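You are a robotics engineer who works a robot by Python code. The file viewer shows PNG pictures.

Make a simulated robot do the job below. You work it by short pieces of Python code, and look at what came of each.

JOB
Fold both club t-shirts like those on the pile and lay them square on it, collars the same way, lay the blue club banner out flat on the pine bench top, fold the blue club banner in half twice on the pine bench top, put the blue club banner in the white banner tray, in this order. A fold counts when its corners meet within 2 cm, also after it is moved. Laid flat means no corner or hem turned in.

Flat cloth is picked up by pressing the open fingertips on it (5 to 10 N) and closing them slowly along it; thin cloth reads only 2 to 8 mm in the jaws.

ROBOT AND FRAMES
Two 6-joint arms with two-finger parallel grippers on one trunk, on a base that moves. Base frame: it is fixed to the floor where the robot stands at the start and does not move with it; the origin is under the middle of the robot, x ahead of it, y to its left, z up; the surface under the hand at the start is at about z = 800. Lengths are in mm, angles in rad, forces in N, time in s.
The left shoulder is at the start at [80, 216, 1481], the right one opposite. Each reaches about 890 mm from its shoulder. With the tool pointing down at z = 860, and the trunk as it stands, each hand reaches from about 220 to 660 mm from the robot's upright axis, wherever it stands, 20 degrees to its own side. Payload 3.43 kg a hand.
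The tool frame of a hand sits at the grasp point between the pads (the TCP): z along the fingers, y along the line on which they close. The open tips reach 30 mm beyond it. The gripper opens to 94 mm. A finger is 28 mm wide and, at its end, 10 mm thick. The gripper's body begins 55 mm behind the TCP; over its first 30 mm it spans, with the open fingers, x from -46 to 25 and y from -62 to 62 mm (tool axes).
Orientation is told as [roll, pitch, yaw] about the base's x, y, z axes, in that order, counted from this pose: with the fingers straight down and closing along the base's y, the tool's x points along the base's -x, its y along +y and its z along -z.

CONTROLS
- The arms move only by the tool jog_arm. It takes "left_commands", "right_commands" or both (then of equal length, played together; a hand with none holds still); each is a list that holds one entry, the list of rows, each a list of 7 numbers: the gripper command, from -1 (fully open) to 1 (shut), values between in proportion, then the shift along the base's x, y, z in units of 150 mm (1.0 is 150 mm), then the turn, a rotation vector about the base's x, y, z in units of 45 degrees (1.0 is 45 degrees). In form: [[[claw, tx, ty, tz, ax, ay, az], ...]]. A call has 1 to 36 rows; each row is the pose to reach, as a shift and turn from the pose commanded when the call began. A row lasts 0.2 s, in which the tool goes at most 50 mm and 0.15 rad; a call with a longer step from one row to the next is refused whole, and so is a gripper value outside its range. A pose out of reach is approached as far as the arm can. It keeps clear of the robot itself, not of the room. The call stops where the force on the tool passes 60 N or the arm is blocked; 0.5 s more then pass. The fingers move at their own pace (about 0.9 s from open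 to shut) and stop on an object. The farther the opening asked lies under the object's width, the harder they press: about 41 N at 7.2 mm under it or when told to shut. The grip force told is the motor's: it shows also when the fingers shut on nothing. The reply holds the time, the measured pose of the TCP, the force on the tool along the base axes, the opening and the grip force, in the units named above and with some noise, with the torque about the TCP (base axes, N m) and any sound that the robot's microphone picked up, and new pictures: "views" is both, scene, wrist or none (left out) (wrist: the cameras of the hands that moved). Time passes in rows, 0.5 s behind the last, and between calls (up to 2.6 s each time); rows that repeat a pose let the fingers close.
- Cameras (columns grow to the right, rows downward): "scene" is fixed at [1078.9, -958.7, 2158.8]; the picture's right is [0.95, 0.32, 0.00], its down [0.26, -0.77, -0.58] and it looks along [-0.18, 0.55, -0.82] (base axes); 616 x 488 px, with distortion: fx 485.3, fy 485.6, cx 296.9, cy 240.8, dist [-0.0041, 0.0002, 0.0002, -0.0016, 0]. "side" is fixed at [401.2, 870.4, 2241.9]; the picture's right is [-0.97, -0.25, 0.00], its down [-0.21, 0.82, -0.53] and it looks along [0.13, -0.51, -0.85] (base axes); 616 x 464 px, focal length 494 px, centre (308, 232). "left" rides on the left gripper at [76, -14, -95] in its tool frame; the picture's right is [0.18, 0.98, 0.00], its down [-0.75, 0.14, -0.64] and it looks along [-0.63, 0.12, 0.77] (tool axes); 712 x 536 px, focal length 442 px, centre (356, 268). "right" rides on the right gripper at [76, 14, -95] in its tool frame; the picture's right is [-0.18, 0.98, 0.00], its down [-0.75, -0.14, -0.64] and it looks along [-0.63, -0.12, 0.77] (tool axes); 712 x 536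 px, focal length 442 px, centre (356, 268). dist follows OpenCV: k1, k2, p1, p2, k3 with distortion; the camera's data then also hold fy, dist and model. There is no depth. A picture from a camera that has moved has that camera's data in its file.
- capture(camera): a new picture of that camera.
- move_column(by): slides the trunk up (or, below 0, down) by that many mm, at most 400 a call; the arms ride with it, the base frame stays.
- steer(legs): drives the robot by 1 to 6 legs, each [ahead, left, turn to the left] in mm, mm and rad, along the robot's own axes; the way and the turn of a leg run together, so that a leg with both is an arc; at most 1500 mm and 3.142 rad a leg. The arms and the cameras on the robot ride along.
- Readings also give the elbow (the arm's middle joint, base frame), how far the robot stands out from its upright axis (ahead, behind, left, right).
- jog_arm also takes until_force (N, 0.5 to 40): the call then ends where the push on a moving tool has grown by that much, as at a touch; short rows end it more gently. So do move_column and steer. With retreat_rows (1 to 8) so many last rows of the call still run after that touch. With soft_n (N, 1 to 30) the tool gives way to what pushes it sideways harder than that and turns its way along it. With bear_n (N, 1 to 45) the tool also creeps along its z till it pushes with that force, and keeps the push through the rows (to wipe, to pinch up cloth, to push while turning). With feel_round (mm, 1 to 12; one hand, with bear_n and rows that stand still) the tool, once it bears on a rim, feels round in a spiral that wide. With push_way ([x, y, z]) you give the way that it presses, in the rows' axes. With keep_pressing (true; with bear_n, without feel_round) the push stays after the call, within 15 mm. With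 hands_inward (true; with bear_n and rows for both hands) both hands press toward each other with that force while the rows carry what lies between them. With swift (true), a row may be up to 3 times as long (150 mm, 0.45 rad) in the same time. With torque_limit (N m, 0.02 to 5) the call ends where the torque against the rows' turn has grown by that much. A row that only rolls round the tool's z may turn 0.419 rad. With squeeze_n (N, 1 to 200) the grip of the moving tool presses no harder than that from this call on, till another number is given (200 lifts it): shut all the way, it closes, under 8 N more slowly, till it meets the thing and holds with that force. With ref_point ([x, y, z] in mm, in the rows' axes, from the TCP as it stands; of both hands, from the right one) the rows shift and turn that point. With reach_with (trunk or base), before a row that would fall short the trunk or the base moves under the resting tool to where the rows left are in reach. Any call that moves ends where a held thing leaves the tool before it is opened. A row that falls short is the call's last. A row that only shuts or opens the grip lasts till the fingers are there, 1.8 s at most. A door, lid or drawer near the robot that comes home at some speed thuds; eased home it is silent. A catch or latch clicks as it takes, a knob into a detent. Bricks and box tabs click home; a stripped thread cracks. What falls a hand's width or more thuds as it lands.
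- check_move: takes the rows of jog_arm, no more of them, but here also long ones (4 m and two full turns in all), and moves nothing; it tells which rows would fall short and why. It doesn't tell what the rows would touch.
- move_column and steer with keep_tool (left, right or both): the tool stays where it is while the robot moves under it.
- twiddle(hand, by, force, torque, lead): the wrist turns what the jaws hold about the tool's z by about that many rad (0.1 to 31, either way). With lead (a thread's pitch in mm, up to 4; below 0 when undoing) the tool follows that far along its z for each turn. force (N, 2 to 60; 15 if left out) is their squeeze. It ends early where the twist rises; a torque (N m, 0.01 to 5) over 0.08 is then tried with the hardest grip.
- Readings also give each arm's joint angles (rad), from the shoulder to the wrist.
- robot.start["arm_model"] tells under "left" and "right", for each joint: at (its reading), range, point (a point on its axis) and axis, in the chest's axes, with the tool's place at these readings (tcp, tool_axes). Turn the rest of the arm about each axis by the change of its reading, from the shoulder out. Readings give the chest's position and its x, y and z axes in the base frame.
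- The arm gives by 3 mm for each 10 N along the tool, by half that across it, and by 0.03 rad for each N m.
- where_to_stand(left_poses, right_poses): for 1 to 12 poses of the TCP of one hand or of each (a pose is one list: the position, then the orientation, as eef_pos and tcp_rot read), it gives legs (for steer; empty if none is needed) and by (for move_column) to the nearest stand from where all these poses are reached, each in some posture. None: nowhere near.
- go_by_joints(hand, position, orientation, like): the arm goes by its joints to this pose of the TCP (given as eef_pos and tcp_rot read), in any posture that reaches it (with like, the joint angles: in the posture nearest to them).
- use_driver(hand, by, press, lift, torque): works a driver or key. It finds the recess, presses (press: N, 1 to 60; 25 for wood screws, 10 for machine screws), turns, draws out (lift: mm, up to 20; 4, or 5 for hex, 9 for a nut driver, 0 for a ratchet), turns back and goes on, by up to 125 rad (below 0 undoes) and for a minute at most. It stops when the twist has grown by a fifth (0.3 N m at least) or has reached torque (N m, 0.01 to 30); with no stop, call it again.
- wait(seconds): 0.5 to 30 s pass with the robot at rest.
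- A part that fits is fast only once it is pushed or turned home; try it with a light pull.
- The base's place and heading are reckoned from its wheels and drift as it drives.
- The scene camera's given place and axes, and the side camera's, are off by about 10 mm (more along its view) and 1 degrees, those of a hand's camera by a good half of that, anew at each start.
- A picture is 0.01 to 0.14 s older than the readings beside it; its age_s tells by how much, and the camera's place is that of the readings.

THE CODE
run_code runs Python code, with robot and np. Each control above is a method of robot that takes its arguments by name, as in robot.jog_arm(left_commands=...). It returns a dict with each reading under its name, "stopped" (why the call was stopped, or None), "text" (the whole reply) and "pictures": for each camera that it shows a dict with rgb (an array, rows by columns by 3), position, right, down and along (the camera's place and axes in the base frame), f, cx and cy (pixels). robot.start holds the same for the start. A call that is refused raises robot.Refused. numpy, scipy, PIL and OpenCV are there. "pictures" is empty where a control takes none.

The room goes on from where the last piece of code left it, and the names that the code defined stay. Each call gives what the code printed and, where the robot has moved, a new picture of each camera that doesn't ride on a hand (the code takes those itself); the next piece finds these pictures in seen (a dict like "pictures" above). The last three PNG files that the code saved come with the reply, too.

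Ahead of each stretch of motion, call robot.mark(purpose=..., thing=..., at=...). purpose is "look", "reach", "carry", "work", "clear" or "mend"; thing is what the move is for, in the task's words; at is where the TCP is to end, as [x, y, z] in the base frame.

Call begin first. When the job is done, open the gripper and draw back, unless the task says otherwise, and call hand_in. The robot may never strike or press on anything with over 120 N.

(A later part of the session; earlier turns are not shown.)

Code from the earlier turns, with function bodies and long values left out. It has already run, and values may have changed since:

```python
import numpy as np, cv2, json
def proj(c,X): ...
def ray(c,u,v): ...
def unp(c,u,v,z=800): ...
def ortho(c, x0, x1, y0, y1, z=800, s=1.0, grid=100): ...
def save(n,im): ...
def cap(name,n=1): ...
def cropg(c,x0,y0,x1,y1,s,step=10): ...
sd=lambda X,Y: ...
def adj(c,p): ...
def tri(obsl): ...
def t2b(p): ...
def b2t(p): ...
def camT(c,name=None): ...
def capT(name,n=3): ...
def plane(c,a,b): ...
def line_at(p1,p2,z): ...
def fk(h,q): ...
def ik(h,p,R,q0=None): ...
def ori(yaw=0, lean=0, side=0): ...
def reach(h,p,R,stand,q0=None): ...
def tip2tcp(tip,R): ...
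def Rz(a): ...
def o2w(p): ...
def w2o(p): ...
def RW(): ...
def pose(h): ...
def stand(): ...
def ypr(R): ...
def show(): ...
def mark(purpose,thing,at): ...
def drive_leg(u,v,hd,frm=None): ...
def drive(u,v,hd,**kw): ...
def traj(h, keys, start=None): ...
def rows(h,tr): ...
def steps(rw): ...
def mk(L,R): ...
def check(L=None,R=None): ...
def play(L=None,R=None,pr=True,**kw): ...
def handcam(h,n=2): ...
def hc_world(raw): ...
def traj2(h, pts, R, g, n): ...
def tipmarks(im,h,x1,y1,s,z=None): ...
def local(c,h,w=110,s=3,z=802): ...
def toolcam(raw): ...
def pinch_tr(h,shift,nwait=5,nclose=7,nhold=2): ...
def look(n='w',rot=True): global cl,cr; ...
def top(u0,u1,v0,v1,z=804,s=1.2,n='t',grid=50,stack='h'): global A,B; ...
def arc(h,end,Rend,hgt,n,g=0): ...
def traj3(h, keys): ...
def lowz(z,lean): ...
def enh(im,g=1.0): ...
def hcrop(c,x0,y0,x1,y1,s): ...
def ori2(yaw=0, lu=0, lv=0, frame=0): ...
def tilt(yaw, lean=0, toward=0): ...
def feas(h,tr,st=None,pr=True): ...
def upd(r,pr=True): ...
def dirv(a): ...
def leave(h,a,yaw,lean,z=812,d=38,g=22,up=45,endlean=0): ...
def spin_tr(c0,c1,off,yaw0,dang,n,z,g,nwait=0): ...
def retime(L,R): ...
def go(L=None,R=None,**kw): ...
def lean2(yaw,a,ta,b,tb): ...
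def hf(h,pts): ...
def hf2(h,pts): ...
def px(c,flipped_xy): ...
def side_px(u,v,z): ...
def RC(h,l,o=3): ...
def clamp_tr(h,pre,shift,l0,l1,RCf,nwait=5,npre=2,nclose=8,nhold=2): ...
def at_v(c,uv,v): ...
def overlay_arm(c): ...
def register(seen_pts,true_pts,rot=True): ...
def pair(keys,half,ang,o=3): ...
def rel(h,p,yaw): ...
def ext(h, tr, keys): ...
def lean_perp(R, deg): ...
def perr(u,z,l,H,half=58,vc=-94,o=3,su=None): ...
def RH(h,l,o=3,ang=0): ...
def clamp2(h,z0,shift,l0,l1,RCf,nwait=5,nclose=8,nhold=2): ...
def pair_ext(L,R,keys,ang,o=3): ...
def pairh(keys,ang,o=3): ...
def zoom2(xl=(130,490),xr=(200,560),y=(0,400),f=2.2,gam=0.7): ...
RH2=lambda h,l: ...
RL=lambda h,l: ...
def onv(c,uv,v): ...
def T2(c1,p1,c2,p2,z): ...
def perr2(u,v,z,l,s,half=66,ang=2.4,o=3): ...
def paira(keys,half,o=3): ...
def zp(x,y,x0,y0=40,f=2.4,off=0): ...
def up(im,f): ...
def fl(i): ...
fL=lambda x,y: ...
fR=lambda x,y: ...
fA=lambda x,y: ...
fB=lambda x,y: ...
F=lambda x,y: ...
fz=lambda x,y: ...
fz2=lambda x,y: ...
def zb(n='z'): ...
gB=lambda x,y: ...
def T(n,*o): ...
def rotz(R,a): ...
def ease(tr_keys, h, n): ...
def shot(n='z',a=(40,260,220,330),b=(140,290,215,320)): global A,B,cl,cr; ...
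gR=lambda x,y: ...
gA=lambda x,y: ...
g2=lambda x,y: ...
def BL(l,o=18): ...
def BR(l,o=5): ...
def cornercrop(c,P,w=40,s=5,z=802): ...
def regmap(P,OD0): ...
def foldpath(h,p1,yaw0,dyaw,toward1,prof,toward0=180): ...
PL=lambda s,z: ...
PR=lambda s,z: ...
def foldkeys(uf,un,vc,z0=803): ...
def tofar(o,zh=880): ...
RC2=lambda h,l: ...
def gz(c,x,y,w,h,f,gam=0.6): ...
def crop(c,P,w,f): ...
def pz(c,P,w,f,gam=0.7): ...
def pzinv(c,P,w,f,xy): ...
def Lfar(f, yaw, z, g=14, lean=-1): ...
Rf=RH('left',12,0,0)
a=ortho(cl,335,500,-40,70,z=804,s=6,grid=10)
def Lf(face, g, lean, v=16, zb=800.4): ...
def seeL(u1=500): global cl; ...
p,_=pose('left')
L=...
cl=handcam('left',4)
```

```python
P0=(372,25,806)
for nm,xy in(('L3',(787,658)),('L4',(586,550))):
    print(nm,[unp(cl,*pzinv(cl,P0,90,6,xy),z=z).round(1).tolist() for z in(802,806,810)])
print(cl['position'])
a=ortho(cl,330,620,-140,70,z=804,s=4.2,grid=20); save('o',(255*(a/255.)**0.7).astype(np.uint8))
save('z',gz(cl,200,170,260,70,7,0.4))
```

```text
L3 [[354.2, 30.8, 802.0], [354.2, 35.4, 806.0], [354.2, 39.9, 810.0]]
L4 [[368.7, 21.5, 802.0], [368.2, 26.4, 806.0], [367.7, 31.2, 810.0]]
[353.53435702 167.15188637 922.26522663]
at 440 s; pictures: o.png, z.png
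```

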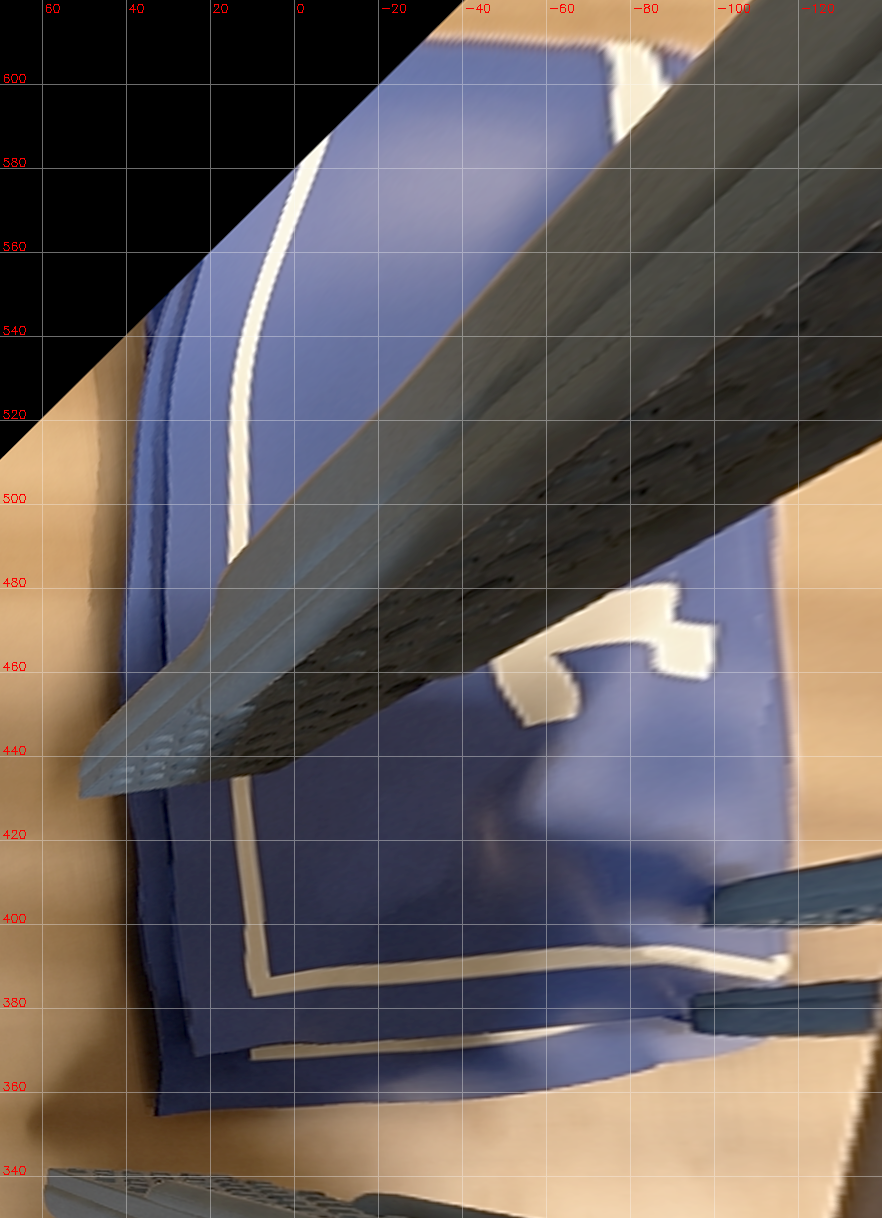

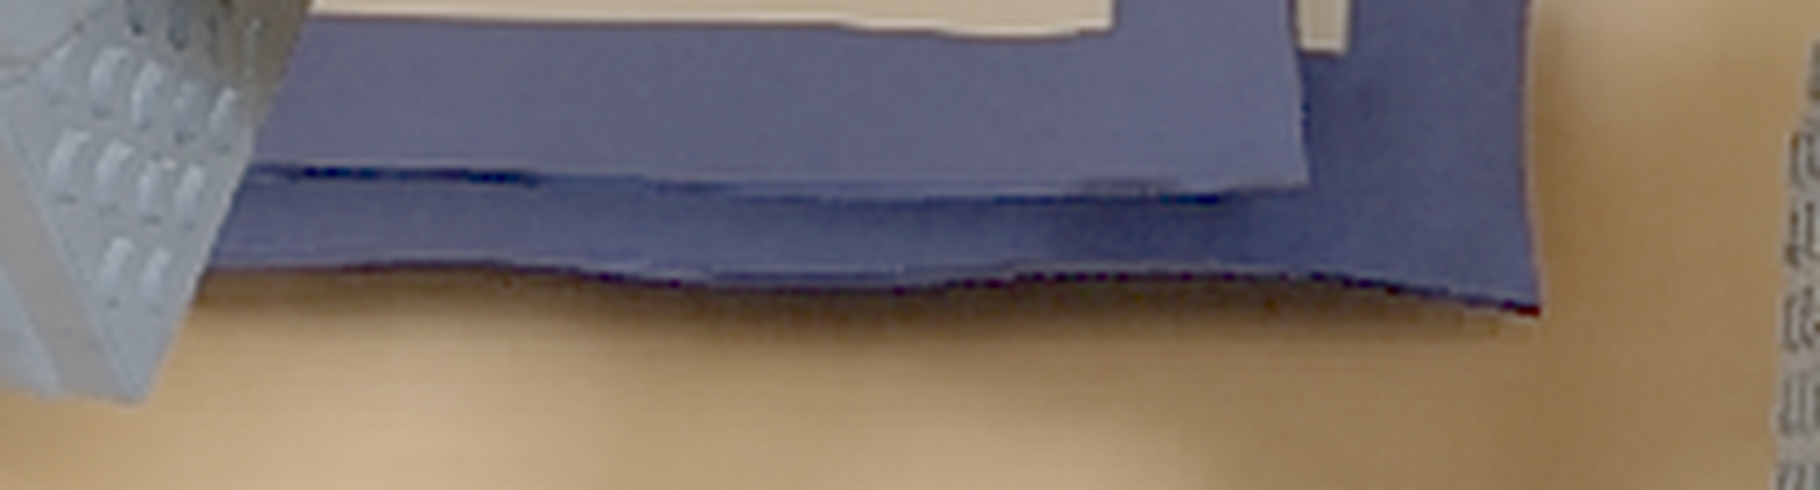

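```python
def leanfor(g,h): return np.degrees(np.arcsin(h/(g+10)))
a0=Lf(349,35,9,zb=803.5)
L=traj3('left',[(4,(369,26,828),RH('left',8,6,0),46),(8,a0[0],a0[1],35)])
mark('mend','blue club banner',(361,16,836))
go(L,None)
L=[Lf(350,35,8,zb=800.6),Lf(351.5,35,leanfor(35,5.6),zb=800.6),Lf(352,35,leanfor(35,5.6),zb=800.6)]
for g in (32,29,26,23,20,17): L+= [Lf(352,g,leanfor(g,5.6),zb=800.6)]*1
L+=[L[-1]]*2
go(L,None,bear_n=2)
seeL(470)
```

```text
| right_still pressing with: 12
left tip [365.4  16.5 807. ] ori [-90.   -0.4   8.6] gap 35.0 grip 0.0 F [ 1.3 -0.2  0.7] q [-0.85 -0.42  0.    2.22 -0.12 -1.7  -0.76]
right tip [ 389.3 -113.8  804.7] ori [90.   1.1 -4.1] gap 13.9 grip 0.1 F [-0.5 -0.7 12.2] q [-0.69 -0.36  0.    2.18 -0.03 -1.75 -0.87]
t 442.2 stand [ 118.1  -50.7    1.3 1348.8] stopped None
  | left_mean force: [5.17, 1.19, 5.05] | right_mean force: [-0.84, -0.84, 12.73] | right_still pressing with: 12
left tip [361.6  15.4 804. ] ori [-89.9   0.1  12.4] gap 15.5 grip 0.1 F [ 5.3 -0.1  4.9] q [-0.92 -0.46  0.    2.22 -0.17 -1.63 -0.69]
right tip [ 389.4 -113.8  804.6] ori [90.   1.1 -4.1] gap 14.2 grip 0.1 F [-1.  -0.3 12.9] q [-0.69 -0.36  0.    2.18 -0.03 -1.76 -0.87]
t 444.6 stand [ 118.1  -50.7    1.3 1348.8] stopped None
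at 445 s; pictures: scene, side, w.png, o.png, t.png
```

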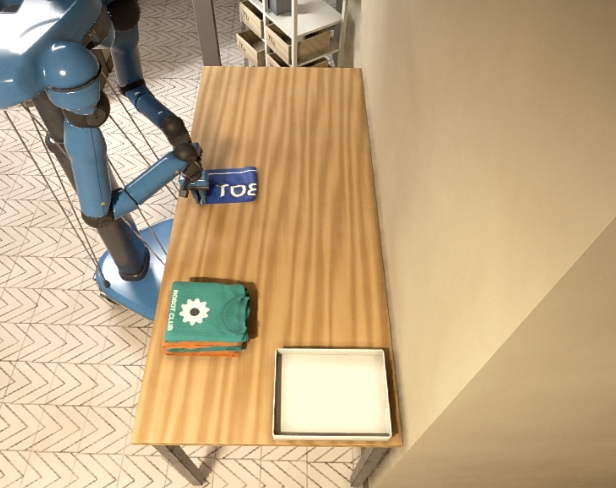

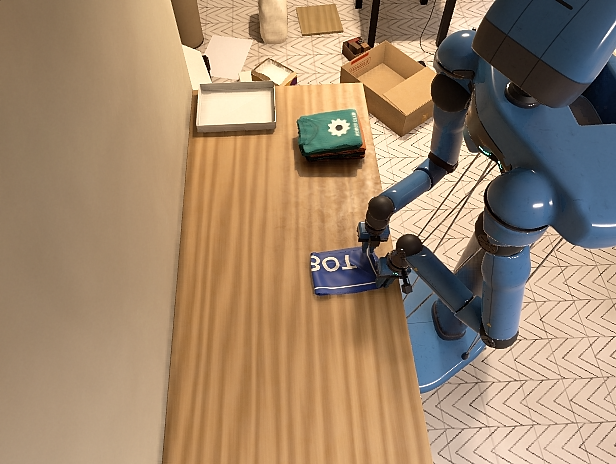

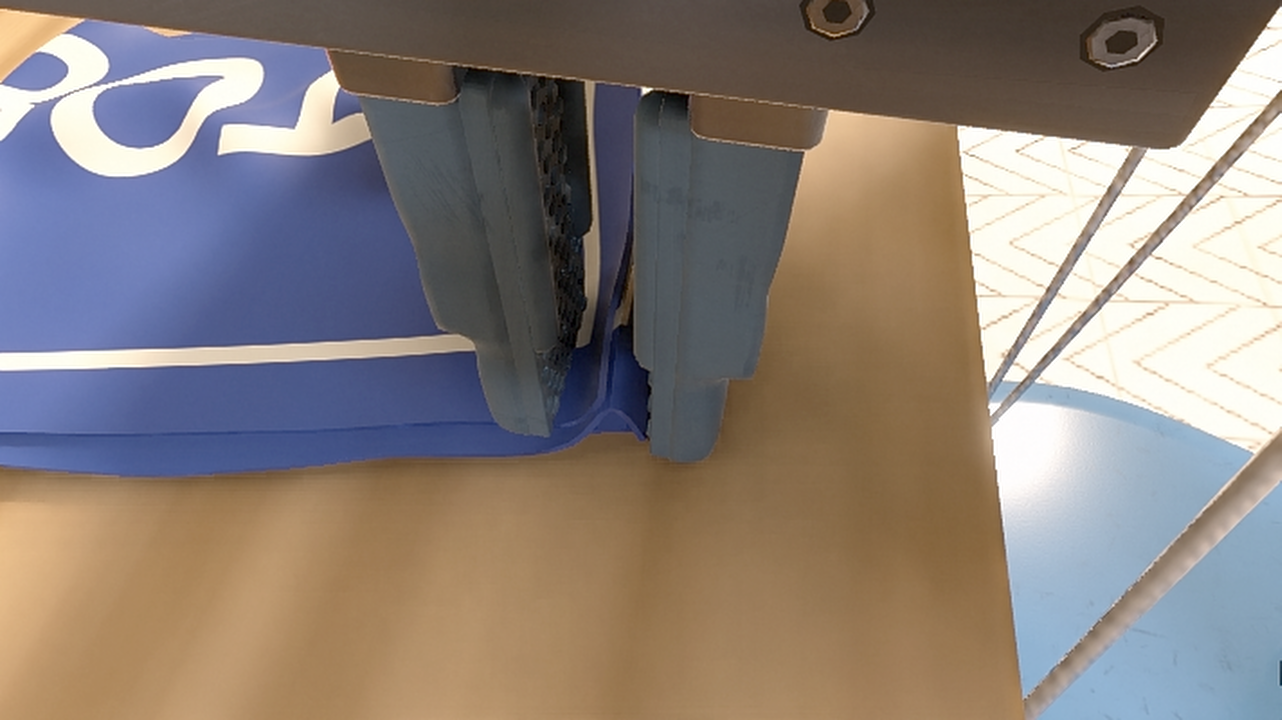

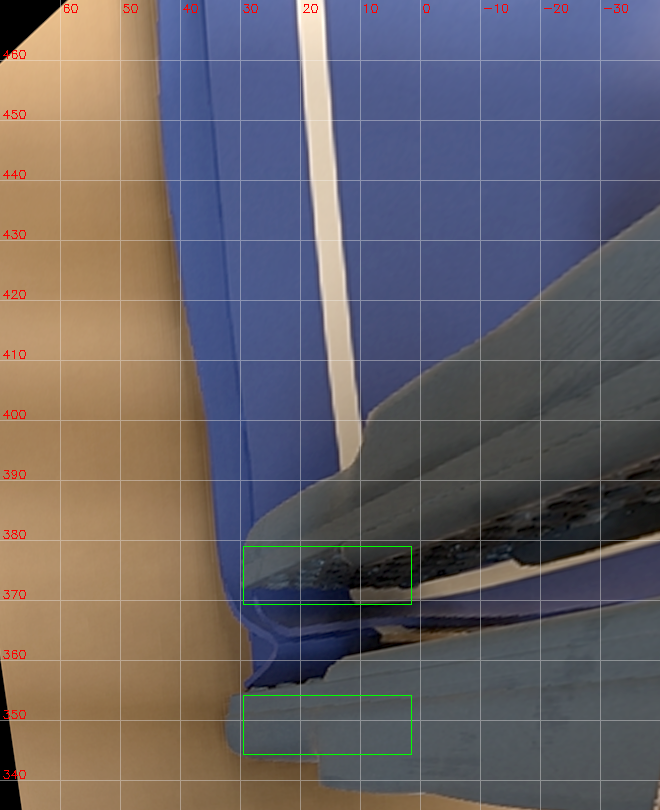

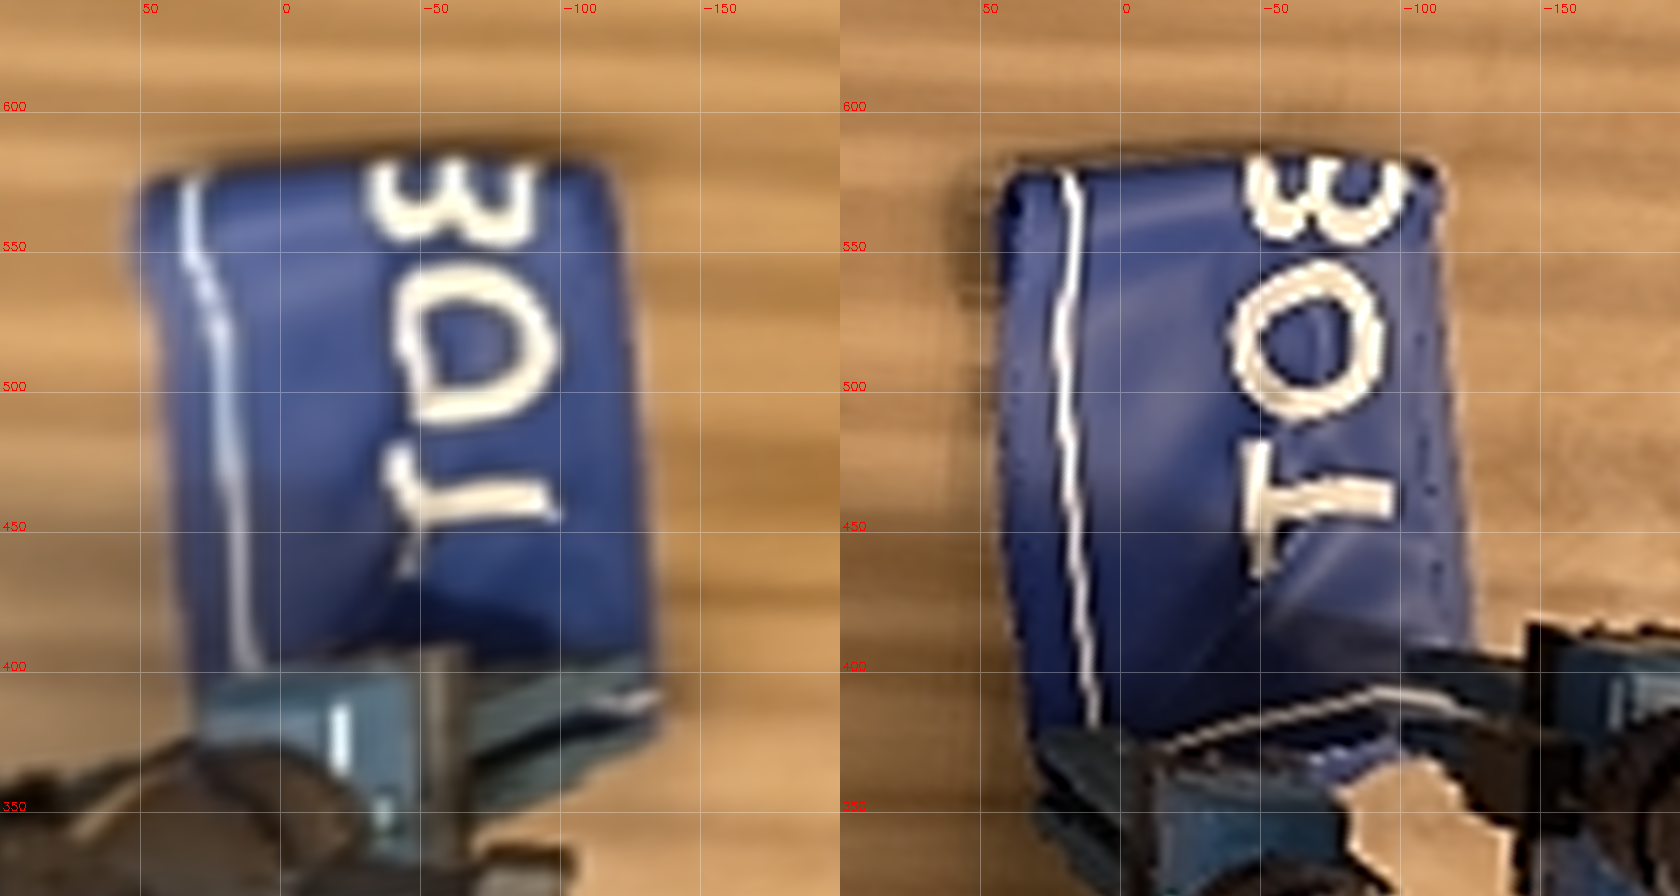

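```python
p,_=pose('left')
for yaw in (-90,-135,0):
  for u in (345,355,365):
    res=[]
    for l in (16,20,24):
        L=traj3('left',[(2,p+[3,0,20],RH('left',12,0),15),(10,(u+20,14,830),tilt(yaw,12,180),0),(14,(u,14,805),tilt(yaw,l,180),0)])
        t=robot.check_move(**mk(*retime(L,None)))['text']
        res.append('ok' if 'every row' in t else t[:110])
    print(yaw,u,res)
```

```text
-90 345 ['ok', "left hand would fall short: row 14 (row 14: the arm would meet the robot's body; short by 9.0 mm and 0.017 rad", "left hand would fall short: row 13, 14 (row 13: the arm would meet the robot's body; short by 6.0 mm and 0.017"]
-90 355 ['ok', 'ok', "left hand would fall short: row 14 (row 14: the arm would meet the robot's body; short by 11.0 mm and 0.052 ra"]
-90 365 ['ok', 'ok', "left hand would fall short: row 14 (row 14: the arm would meet the robot's body; short by 4.0 mm and 0.017 rad"]
-135 345 ['ok', "left hand would fall short: row 14 (row 14: the arm would meet the robot's body; short by 9.0 mm and 0.017 rad", "left hand would fall short: row 13, 14 (row 13: the arm would meet the robot's body; short by 6.0 mm and 0.017"]
-135 355 ['ok', 'ok', "left hand would fall short: row 14 (row 14: the arm would meet the robot's body; short by 11.0 mm and 0.052 ra"]
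-135 365 ['ok', 'ok', "left hand would fall short: row 14 (row 14: the arm would meet the robot's body; short by 5.0 mm and 0.017 rad"]
0 345 ["left hand would fall short: row 17 (row 17: the arm would meet the robot's body; short by 7.0 mm and 0.017 rad", "left hand would fall short: row 17 (row 17: the arm would meet the robot's body; short by 15.0 mm and 0.035 ra", "left hand would fall short: row 16, 17 (row 16: the arm would meet the robot's body; short by 7.0 mm and 0.035"]
0 355 ['ok', "left hand would fall short: row 17 (row 17: the arm would meet the robot's body; short by 3.0 mm and 0.0 rad; ", "left hand would fall short: row 17 (row 17: the arm would meet the robot's body; short by 12.0 mm and 0.052 ra"]
0 365 ['ok', 'ok', "left hand would fall short: row 17 (row 17: the arm would meet the robot's body; short by 5.0 mm and 0.017 rad"]
at 445 s; pictures: scene, side
```

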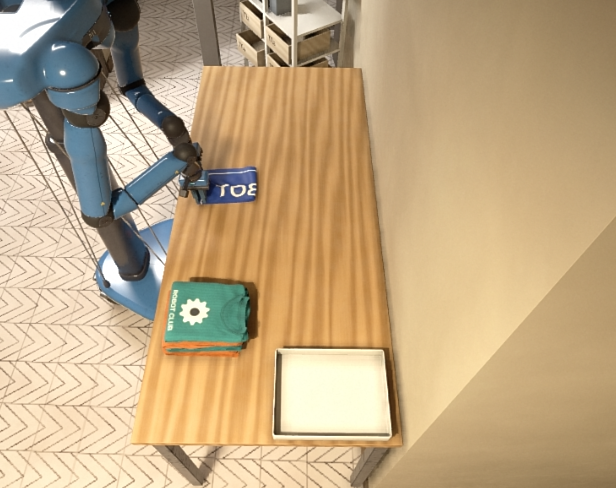

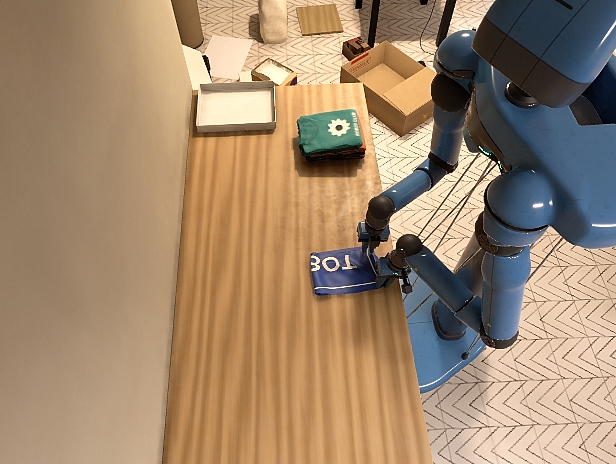

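```python
L=[Lf(354+30*s,17,12.3,zb=800.9) for s in np.arange(1,7)/6]
mark('mend','blue club banner',(386,16,834))
go(L,None,bear_n=3)
p,_=pose('left')
L=traj3('left',[(2,p+[-1,0,14],RH('left',13,0),20),(4,p+[-8,0,30],RH('left',15,0),20),(8,(362,16,828),RH('left',18,0),0)])
go(L,None)
seeL(470)
```

```text
| right_still pressing with: 12
left tip [391.4  16.  804.7] ori [-89.8   0.1  12.1] gap 15.8 grip 0.1 F [ 1.9 -0.5  0.3] q [-0.81 -0.4   0.    2.19 -0.15 -1.64 -0.81]
right tip [ 389.3 -113.8  804.7] ori [90.   1.1 -4.1] gap 14.2 grip 0.1 F [-0.7 -0.3 12.4] q [-0.69 -0.36  0.    2.18 -0.03 -1.75 -0.87]
t 446.2 stand [ 118.1  -50.7    1.3 1348.8] stopped None
  | right_still pressing with: 12
left tip [362.4  16.2 828.3] ori [-90.3  -0.   17.7] gap 0.0 grip 31.8 F [ 3.  -0.8  0.2] q [-1.01 -0.49  0.    2.3  -0.26 -1.64 -0.63]
right tip [ 389.3 -113.8  804.7] ori [90.   1.1 -4.1] gap 14.2 grip 0.0 F [-0.9 -0.3 12.4] q [-0.69 -0.36  0.    2.18 -0.03 -1.75 -0.87]
t 448.3 stand [ 118.1  -50.7    1.3 1348.8] stopped None
at 448 s; pictures: scene, side, w.png, o.png, t.png
```

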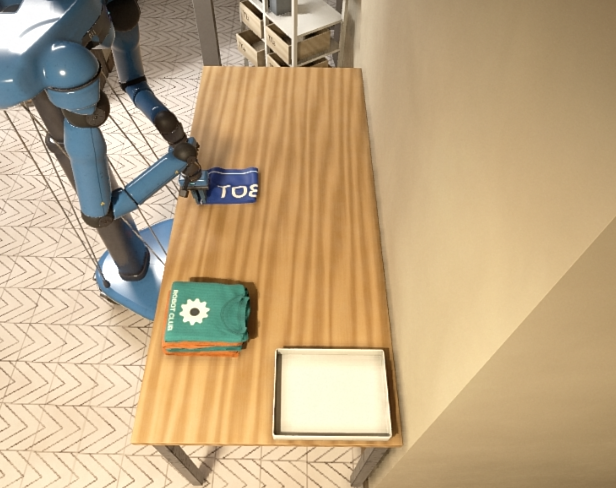

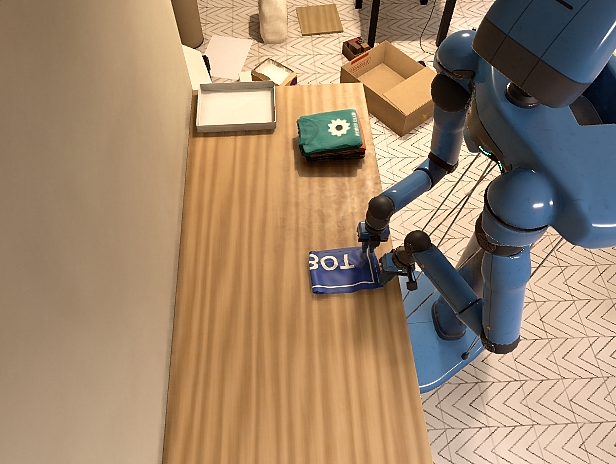

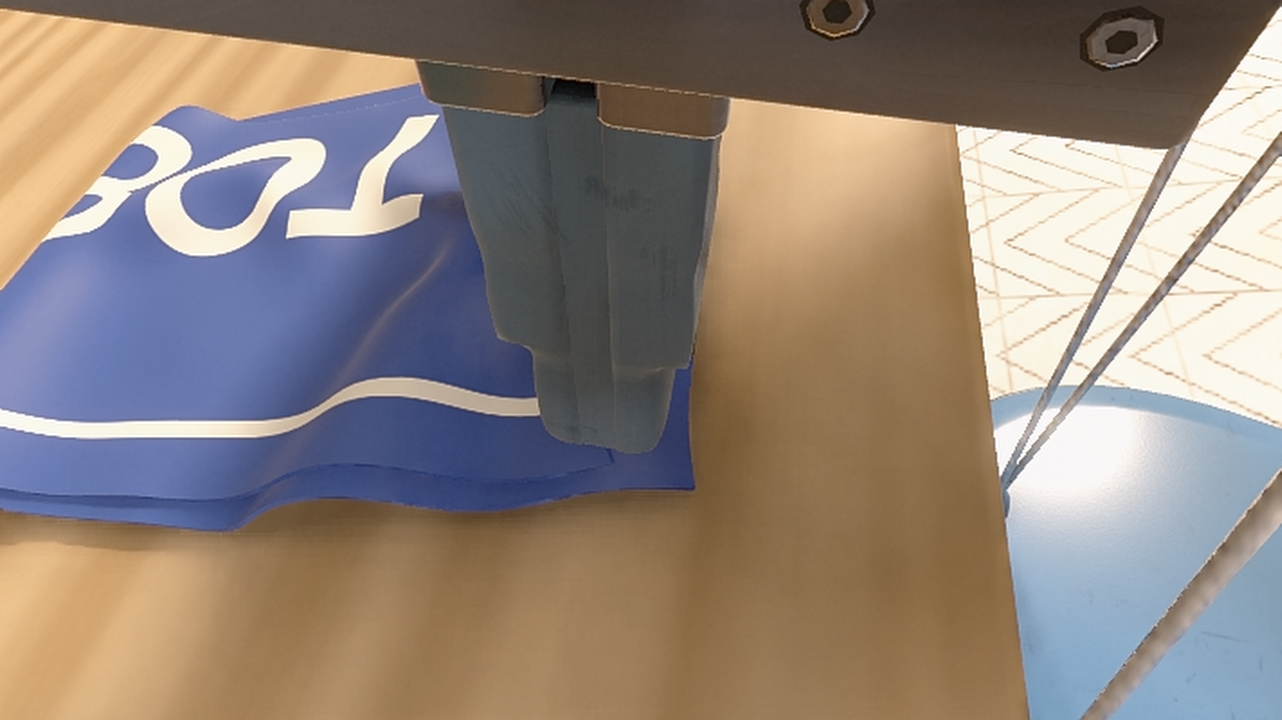

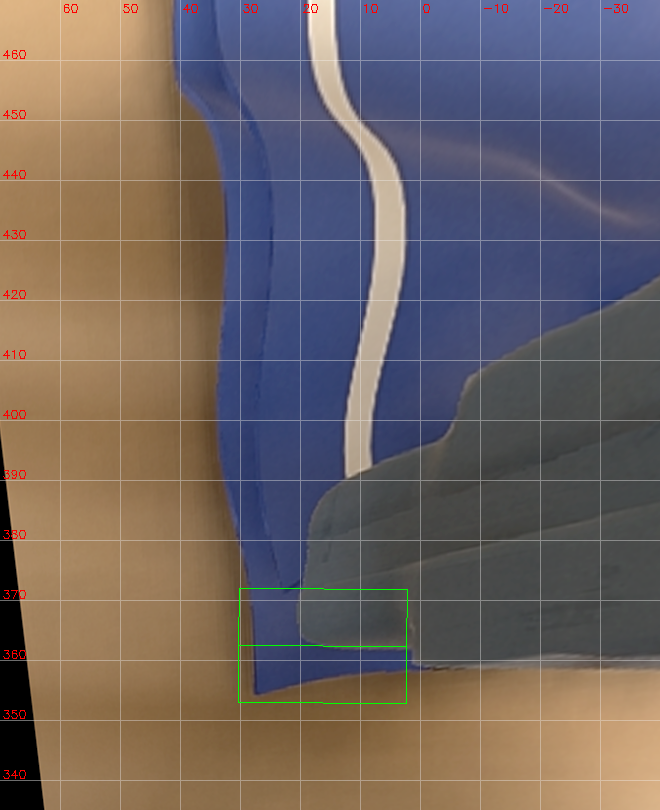

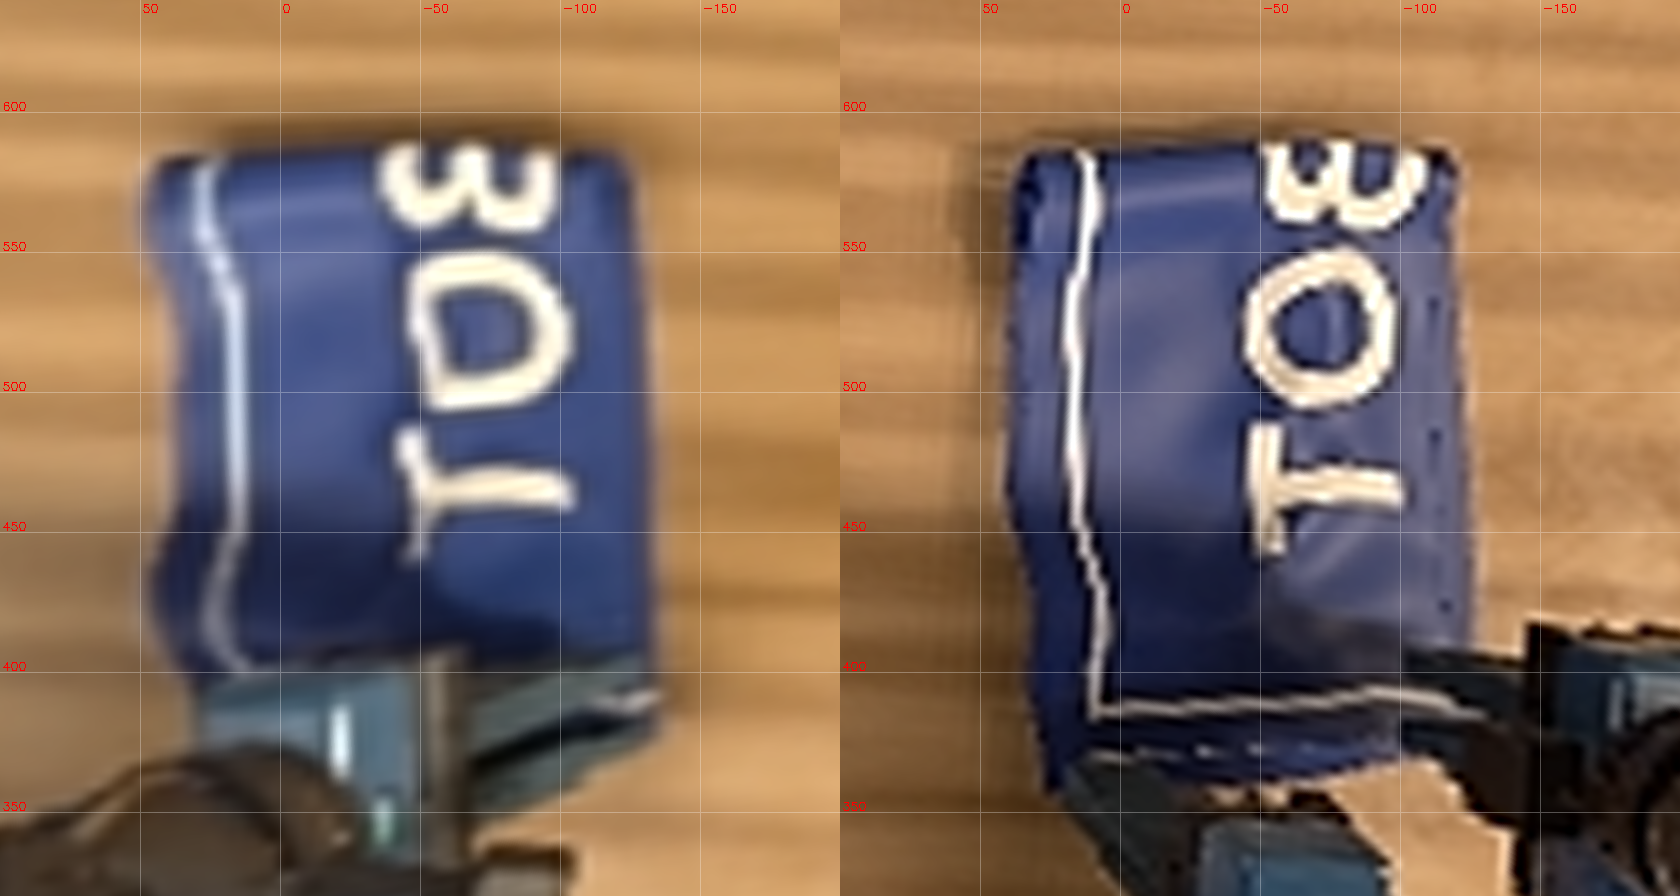

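```python
a0=Lf(350,35,9,v=10,zb=803.5)
L=traj3('left',[(3,(364,12,822),RH('left',13,0,0),35),(6,a0[0],a0[1],35)])
mark('mend','blue club banner',(360,10,835))
go(L,None)
L=[Lf(351,35,8,v=10,zb=800.6),Lf(352.5,35,leanfor(35,5.6),v=10,zb=800.6),Lf(353,35,leanfor(35,5.6),v=10,zb=800.6)]
for i,g in enumerate((32,29,26,23,20)): L+= [Lf(353+1.2*(i+1),g,leanfor(g,5.6),v=10,zb=800.6)]
L+=[L[-1]]*2
go(L,None,bear_n=2)
seeL(470)
```

```text
| right_still pressing with: 12
left tip [367.3   9.7 807.8] ori [-89.8  -0.3   9.1] gap 35.3 grip 0.1 F [ 2.  -1.2 -0.8] q [-0.87 -0.4   0.    2.21 -0.12 -1.71 -0.74]
right tip [ 389.4 -113.8  804.7] ori [90.   1.1 -4.1] gap 14.2 grip 0.1 F [-0.9 -0.4 12.4] q [-0.69 -0.36  0.    2.18 -0.03 -1.75 -0.87]
t 449.8 stand [ 118.1  -50.7    1.3 1348.8] stopped None
  | left_mean force: [2.76, -0.42, 4.35] | right_mean force: [-0.48, -0.76, 12.46] | right_still pressing with: 12
left tip [369.1  10.2 803.8] ori [-90.2   0.1  10.8] gap 19.1 grip 1.0 F [ 2.6 -1.2  4.3] q [-0.88 -0.42  0.    2.21 -0.14 -1.66 -0.74]
right tip [ 389.3 -113.8  804.7] ori [90.   1.1 -4.1] gap 13.9 grip 0.0 F [-0.7 -0.5 12.4] q [-0.69 -0.36  0.    2.18 -0.03 -1.75 -0.87]
t 452.0 stand [ 118.1  -50.7    1.3 1348.8] stopped None
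at 452 s; pictures: scene, side, w.png, o.png, t.png
```

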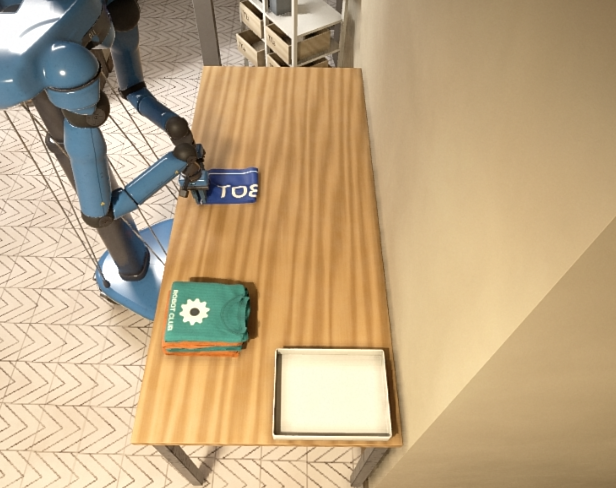

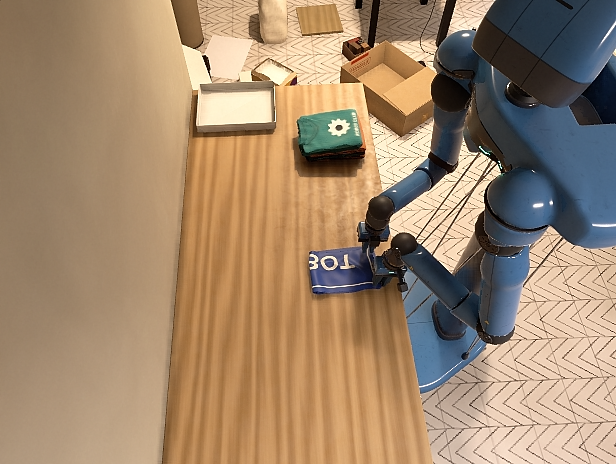

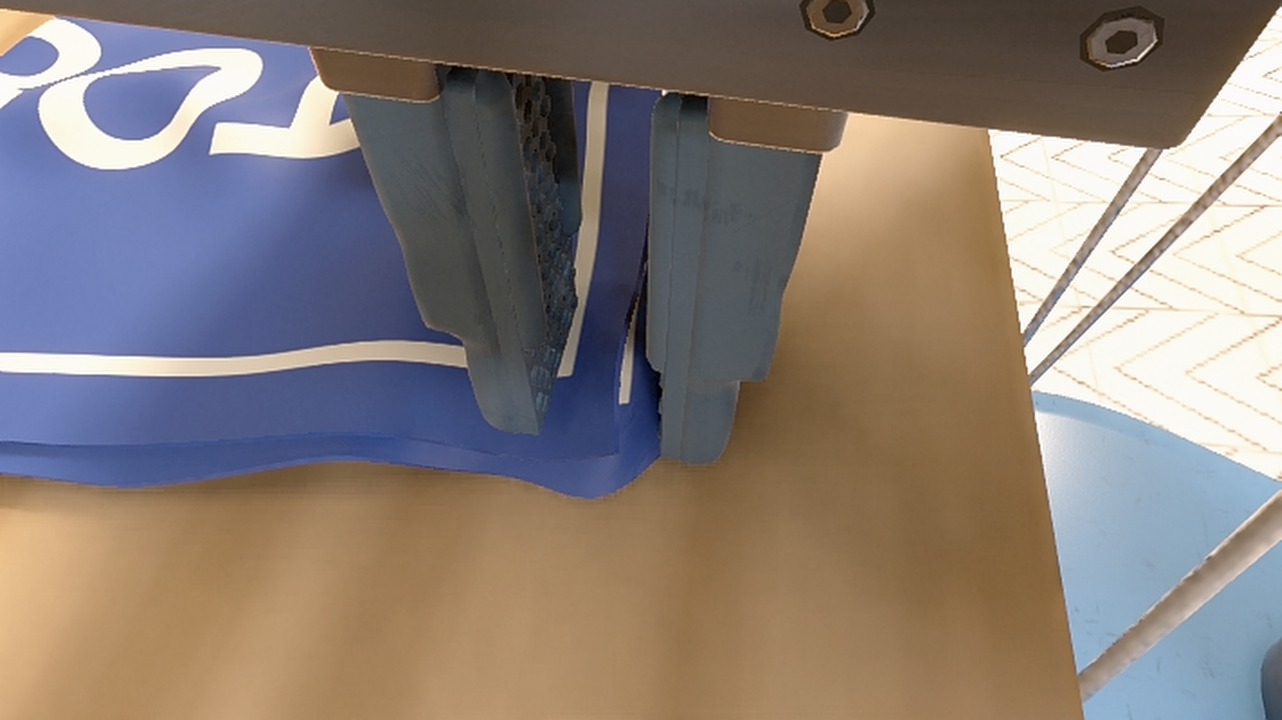

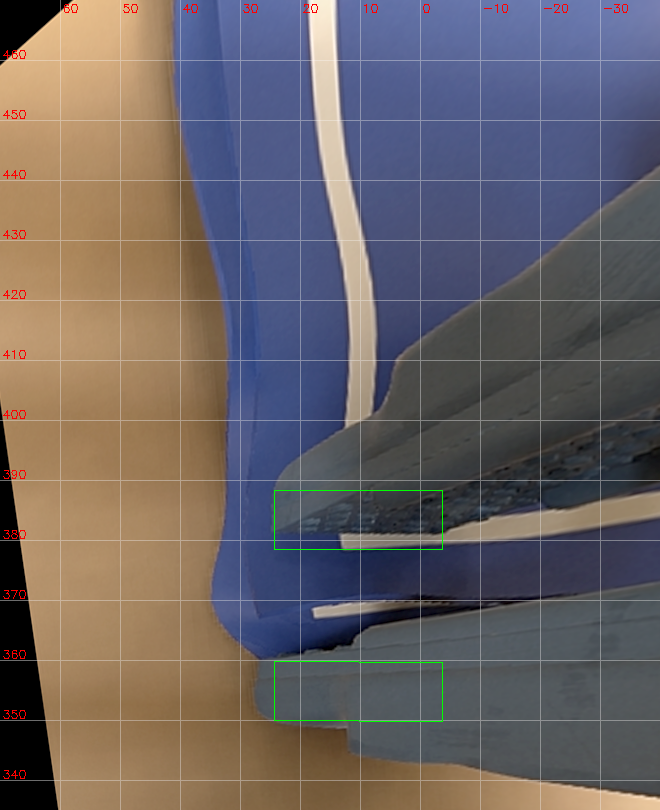

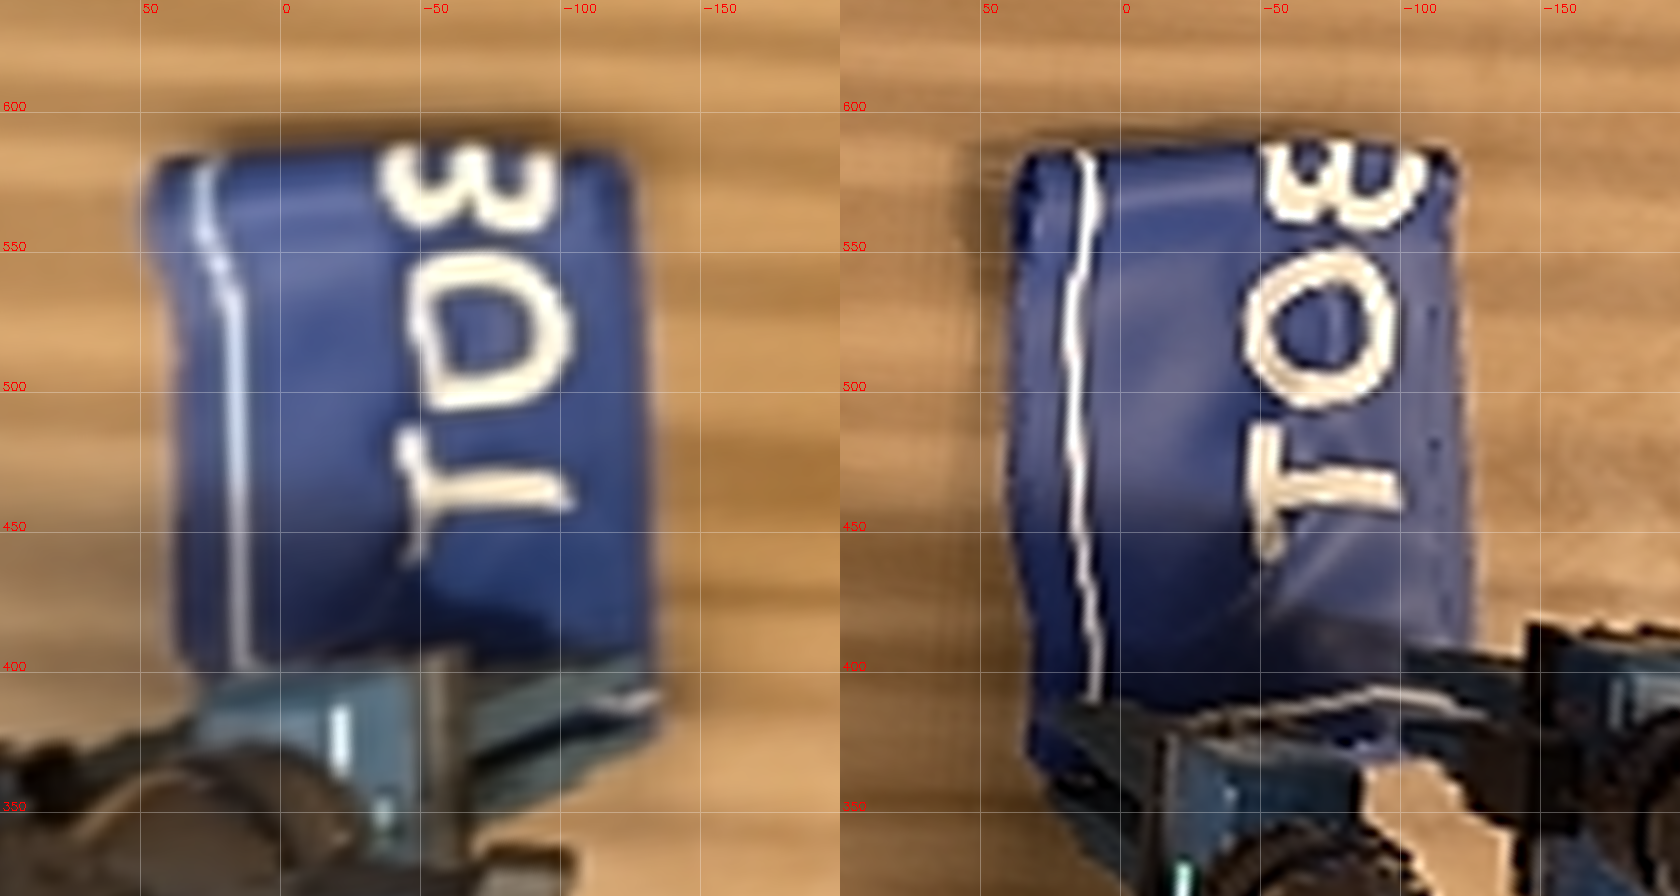

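```python
L=[Lf(360,19,13.5,v=10,zb=800.6),Lf(360,16,15.5,v=10,zb=800.6),Lf(360,12.5,18,v=10,zb=800.6)]
L+=[(Lf(360,8,20,v=10,zb=800.6)[:2])+(0,),(Lf(360,4,21,v=10,zb=800.6)[:2])+(0,)]
L+=[L[-1]]*3
mark('mend','blue club banner',(351,10,833))
go(L,None,bear_n=2)
cl=handcam('left',3)
save('w',gz(cl,0,0,712,400,1.8,0.7)); save('z',gz(cl,260,160,160,140,6,0.55))
```

```text
| left_mean force: [3.06, 0.58, 3.06] | right_mean force: [-0.58, -0.79, 12.47] | right_still pressing with: 12
left tip [362.2   9.4 805.4] ori [-89.8   0.2  21.2] gap 3.6 grip 13.4 F [ 3.2 -0.4  3.1] q [-1.09 -0.5   0.    2.22 -0.32 -1.54 -0.51]
right tip [ 389.3 -113.8  804.7] ori [90.   1.1 -4.1] gap 13.9 grip 0.0 F [-0.7 -0.4 12.4] q [-0.69 -0.36  0.    2.18 -0.03 -1.75 -0.87]
t 453.8 stand [ 118.1  -50.7    1.3 1348.8] stopped None
at 454 s; pictures: scene, side, w.png, z.png
```

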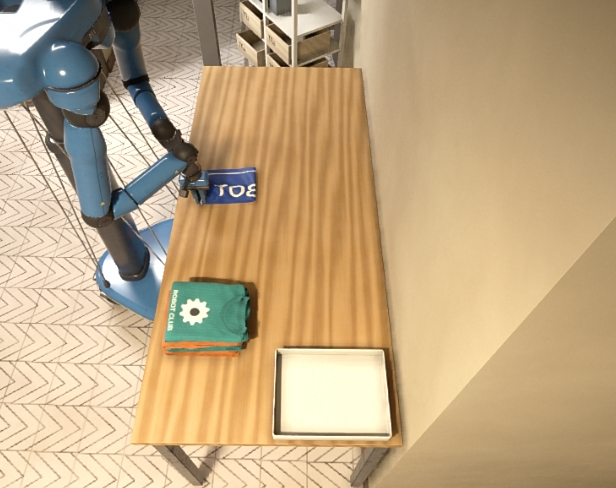

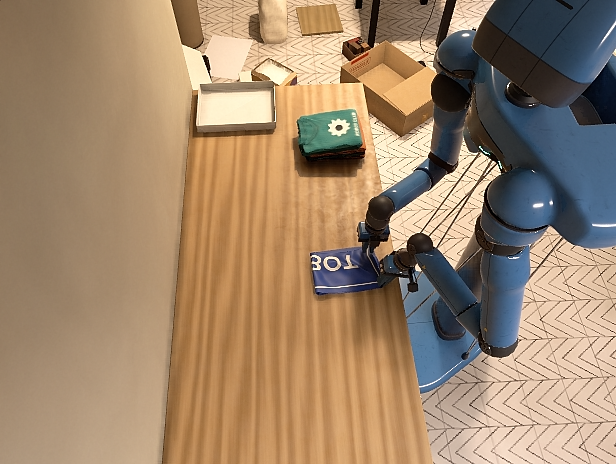

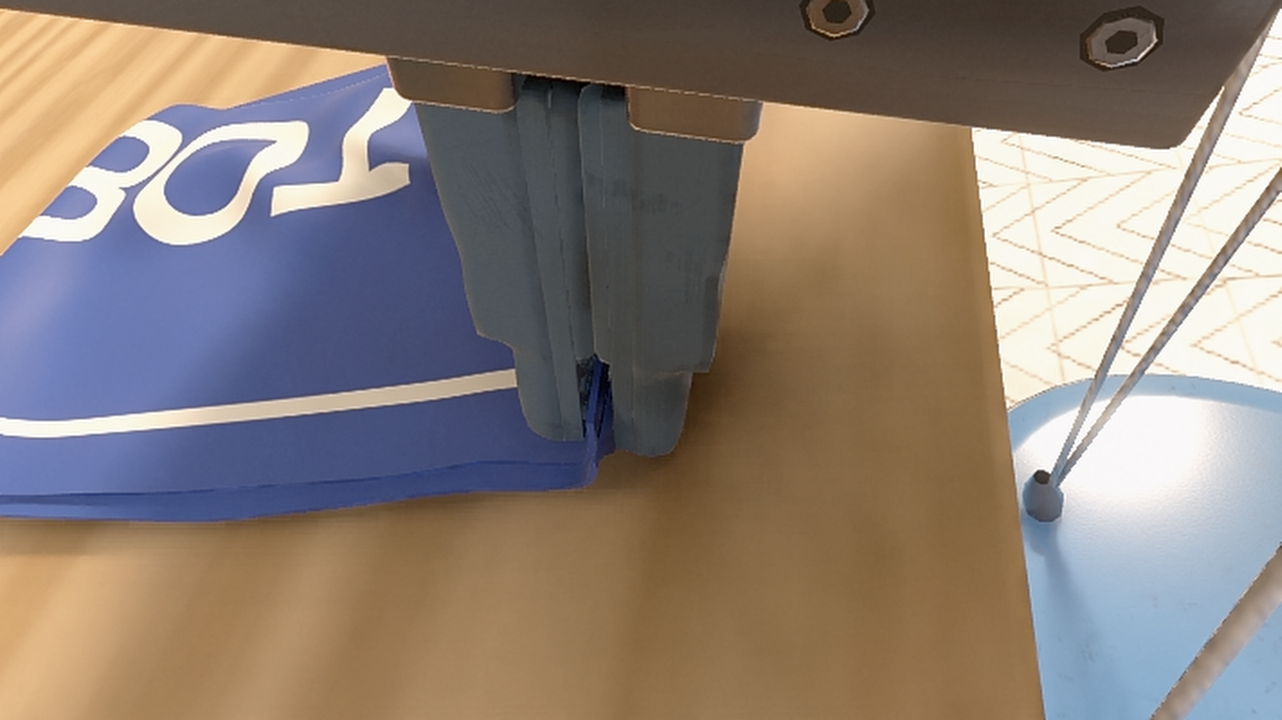

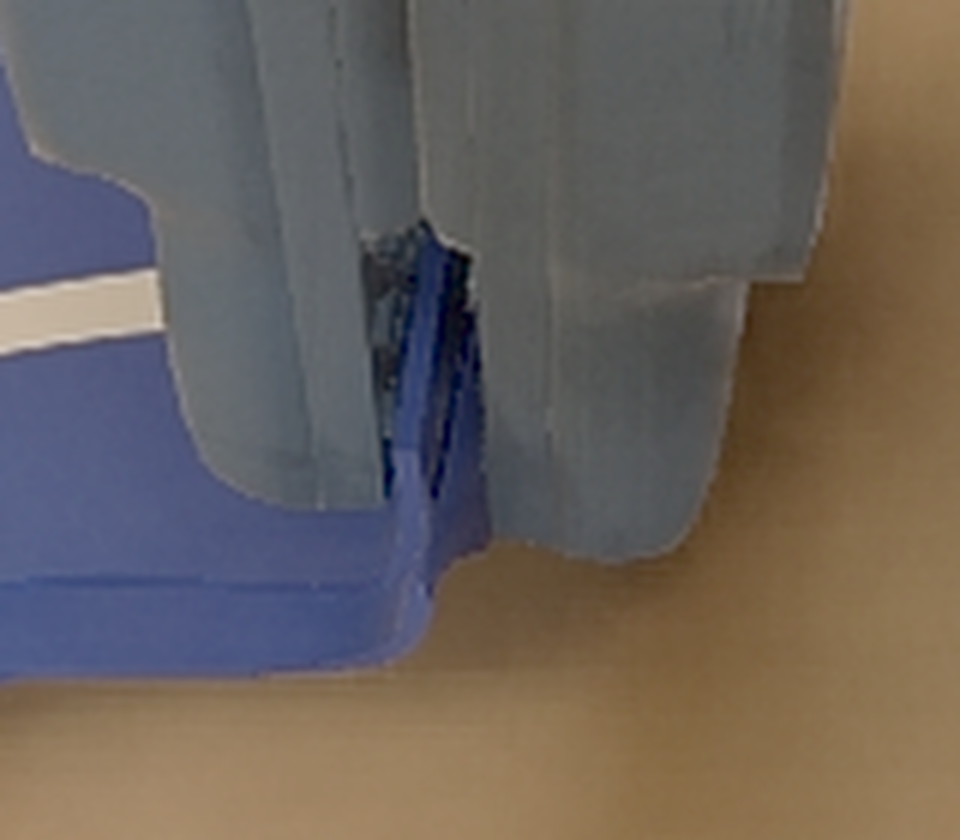

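```python
L=traj3('left',[(3,(367,9,824),RH('left',20,0),0),(8,(398,3,850),RH('left',16,3),0)])
mark('mend','blue club banner',(390,4,879))
go(L,None)
seeL(470)
```

```text
| right_still pressing with: 12
left tip [397.8   3.2 846.8] ori [-91.    3.   15.8] gap 3.6 grip 13.3 F [ 0.4 -6.1 -3.7] q [-0.83 -0.39  0.    2.31 -0.16 -1.68 -0.81]
right tip [ 389.9 -112.8  804.8] ori [89.9  1.4 -4.2] gap 13.9 grip 0.1 F [ 0.1  2.7 11.1] q [-0.69 -0.36  0.    2.18 -0.03 -1.75 -0.86]
t 455.8 stand [ 118.1  -50.7    1.3 1348.8] stopped None
at 456 s; pictures: scene, side, w.png, o.png, t.png
```

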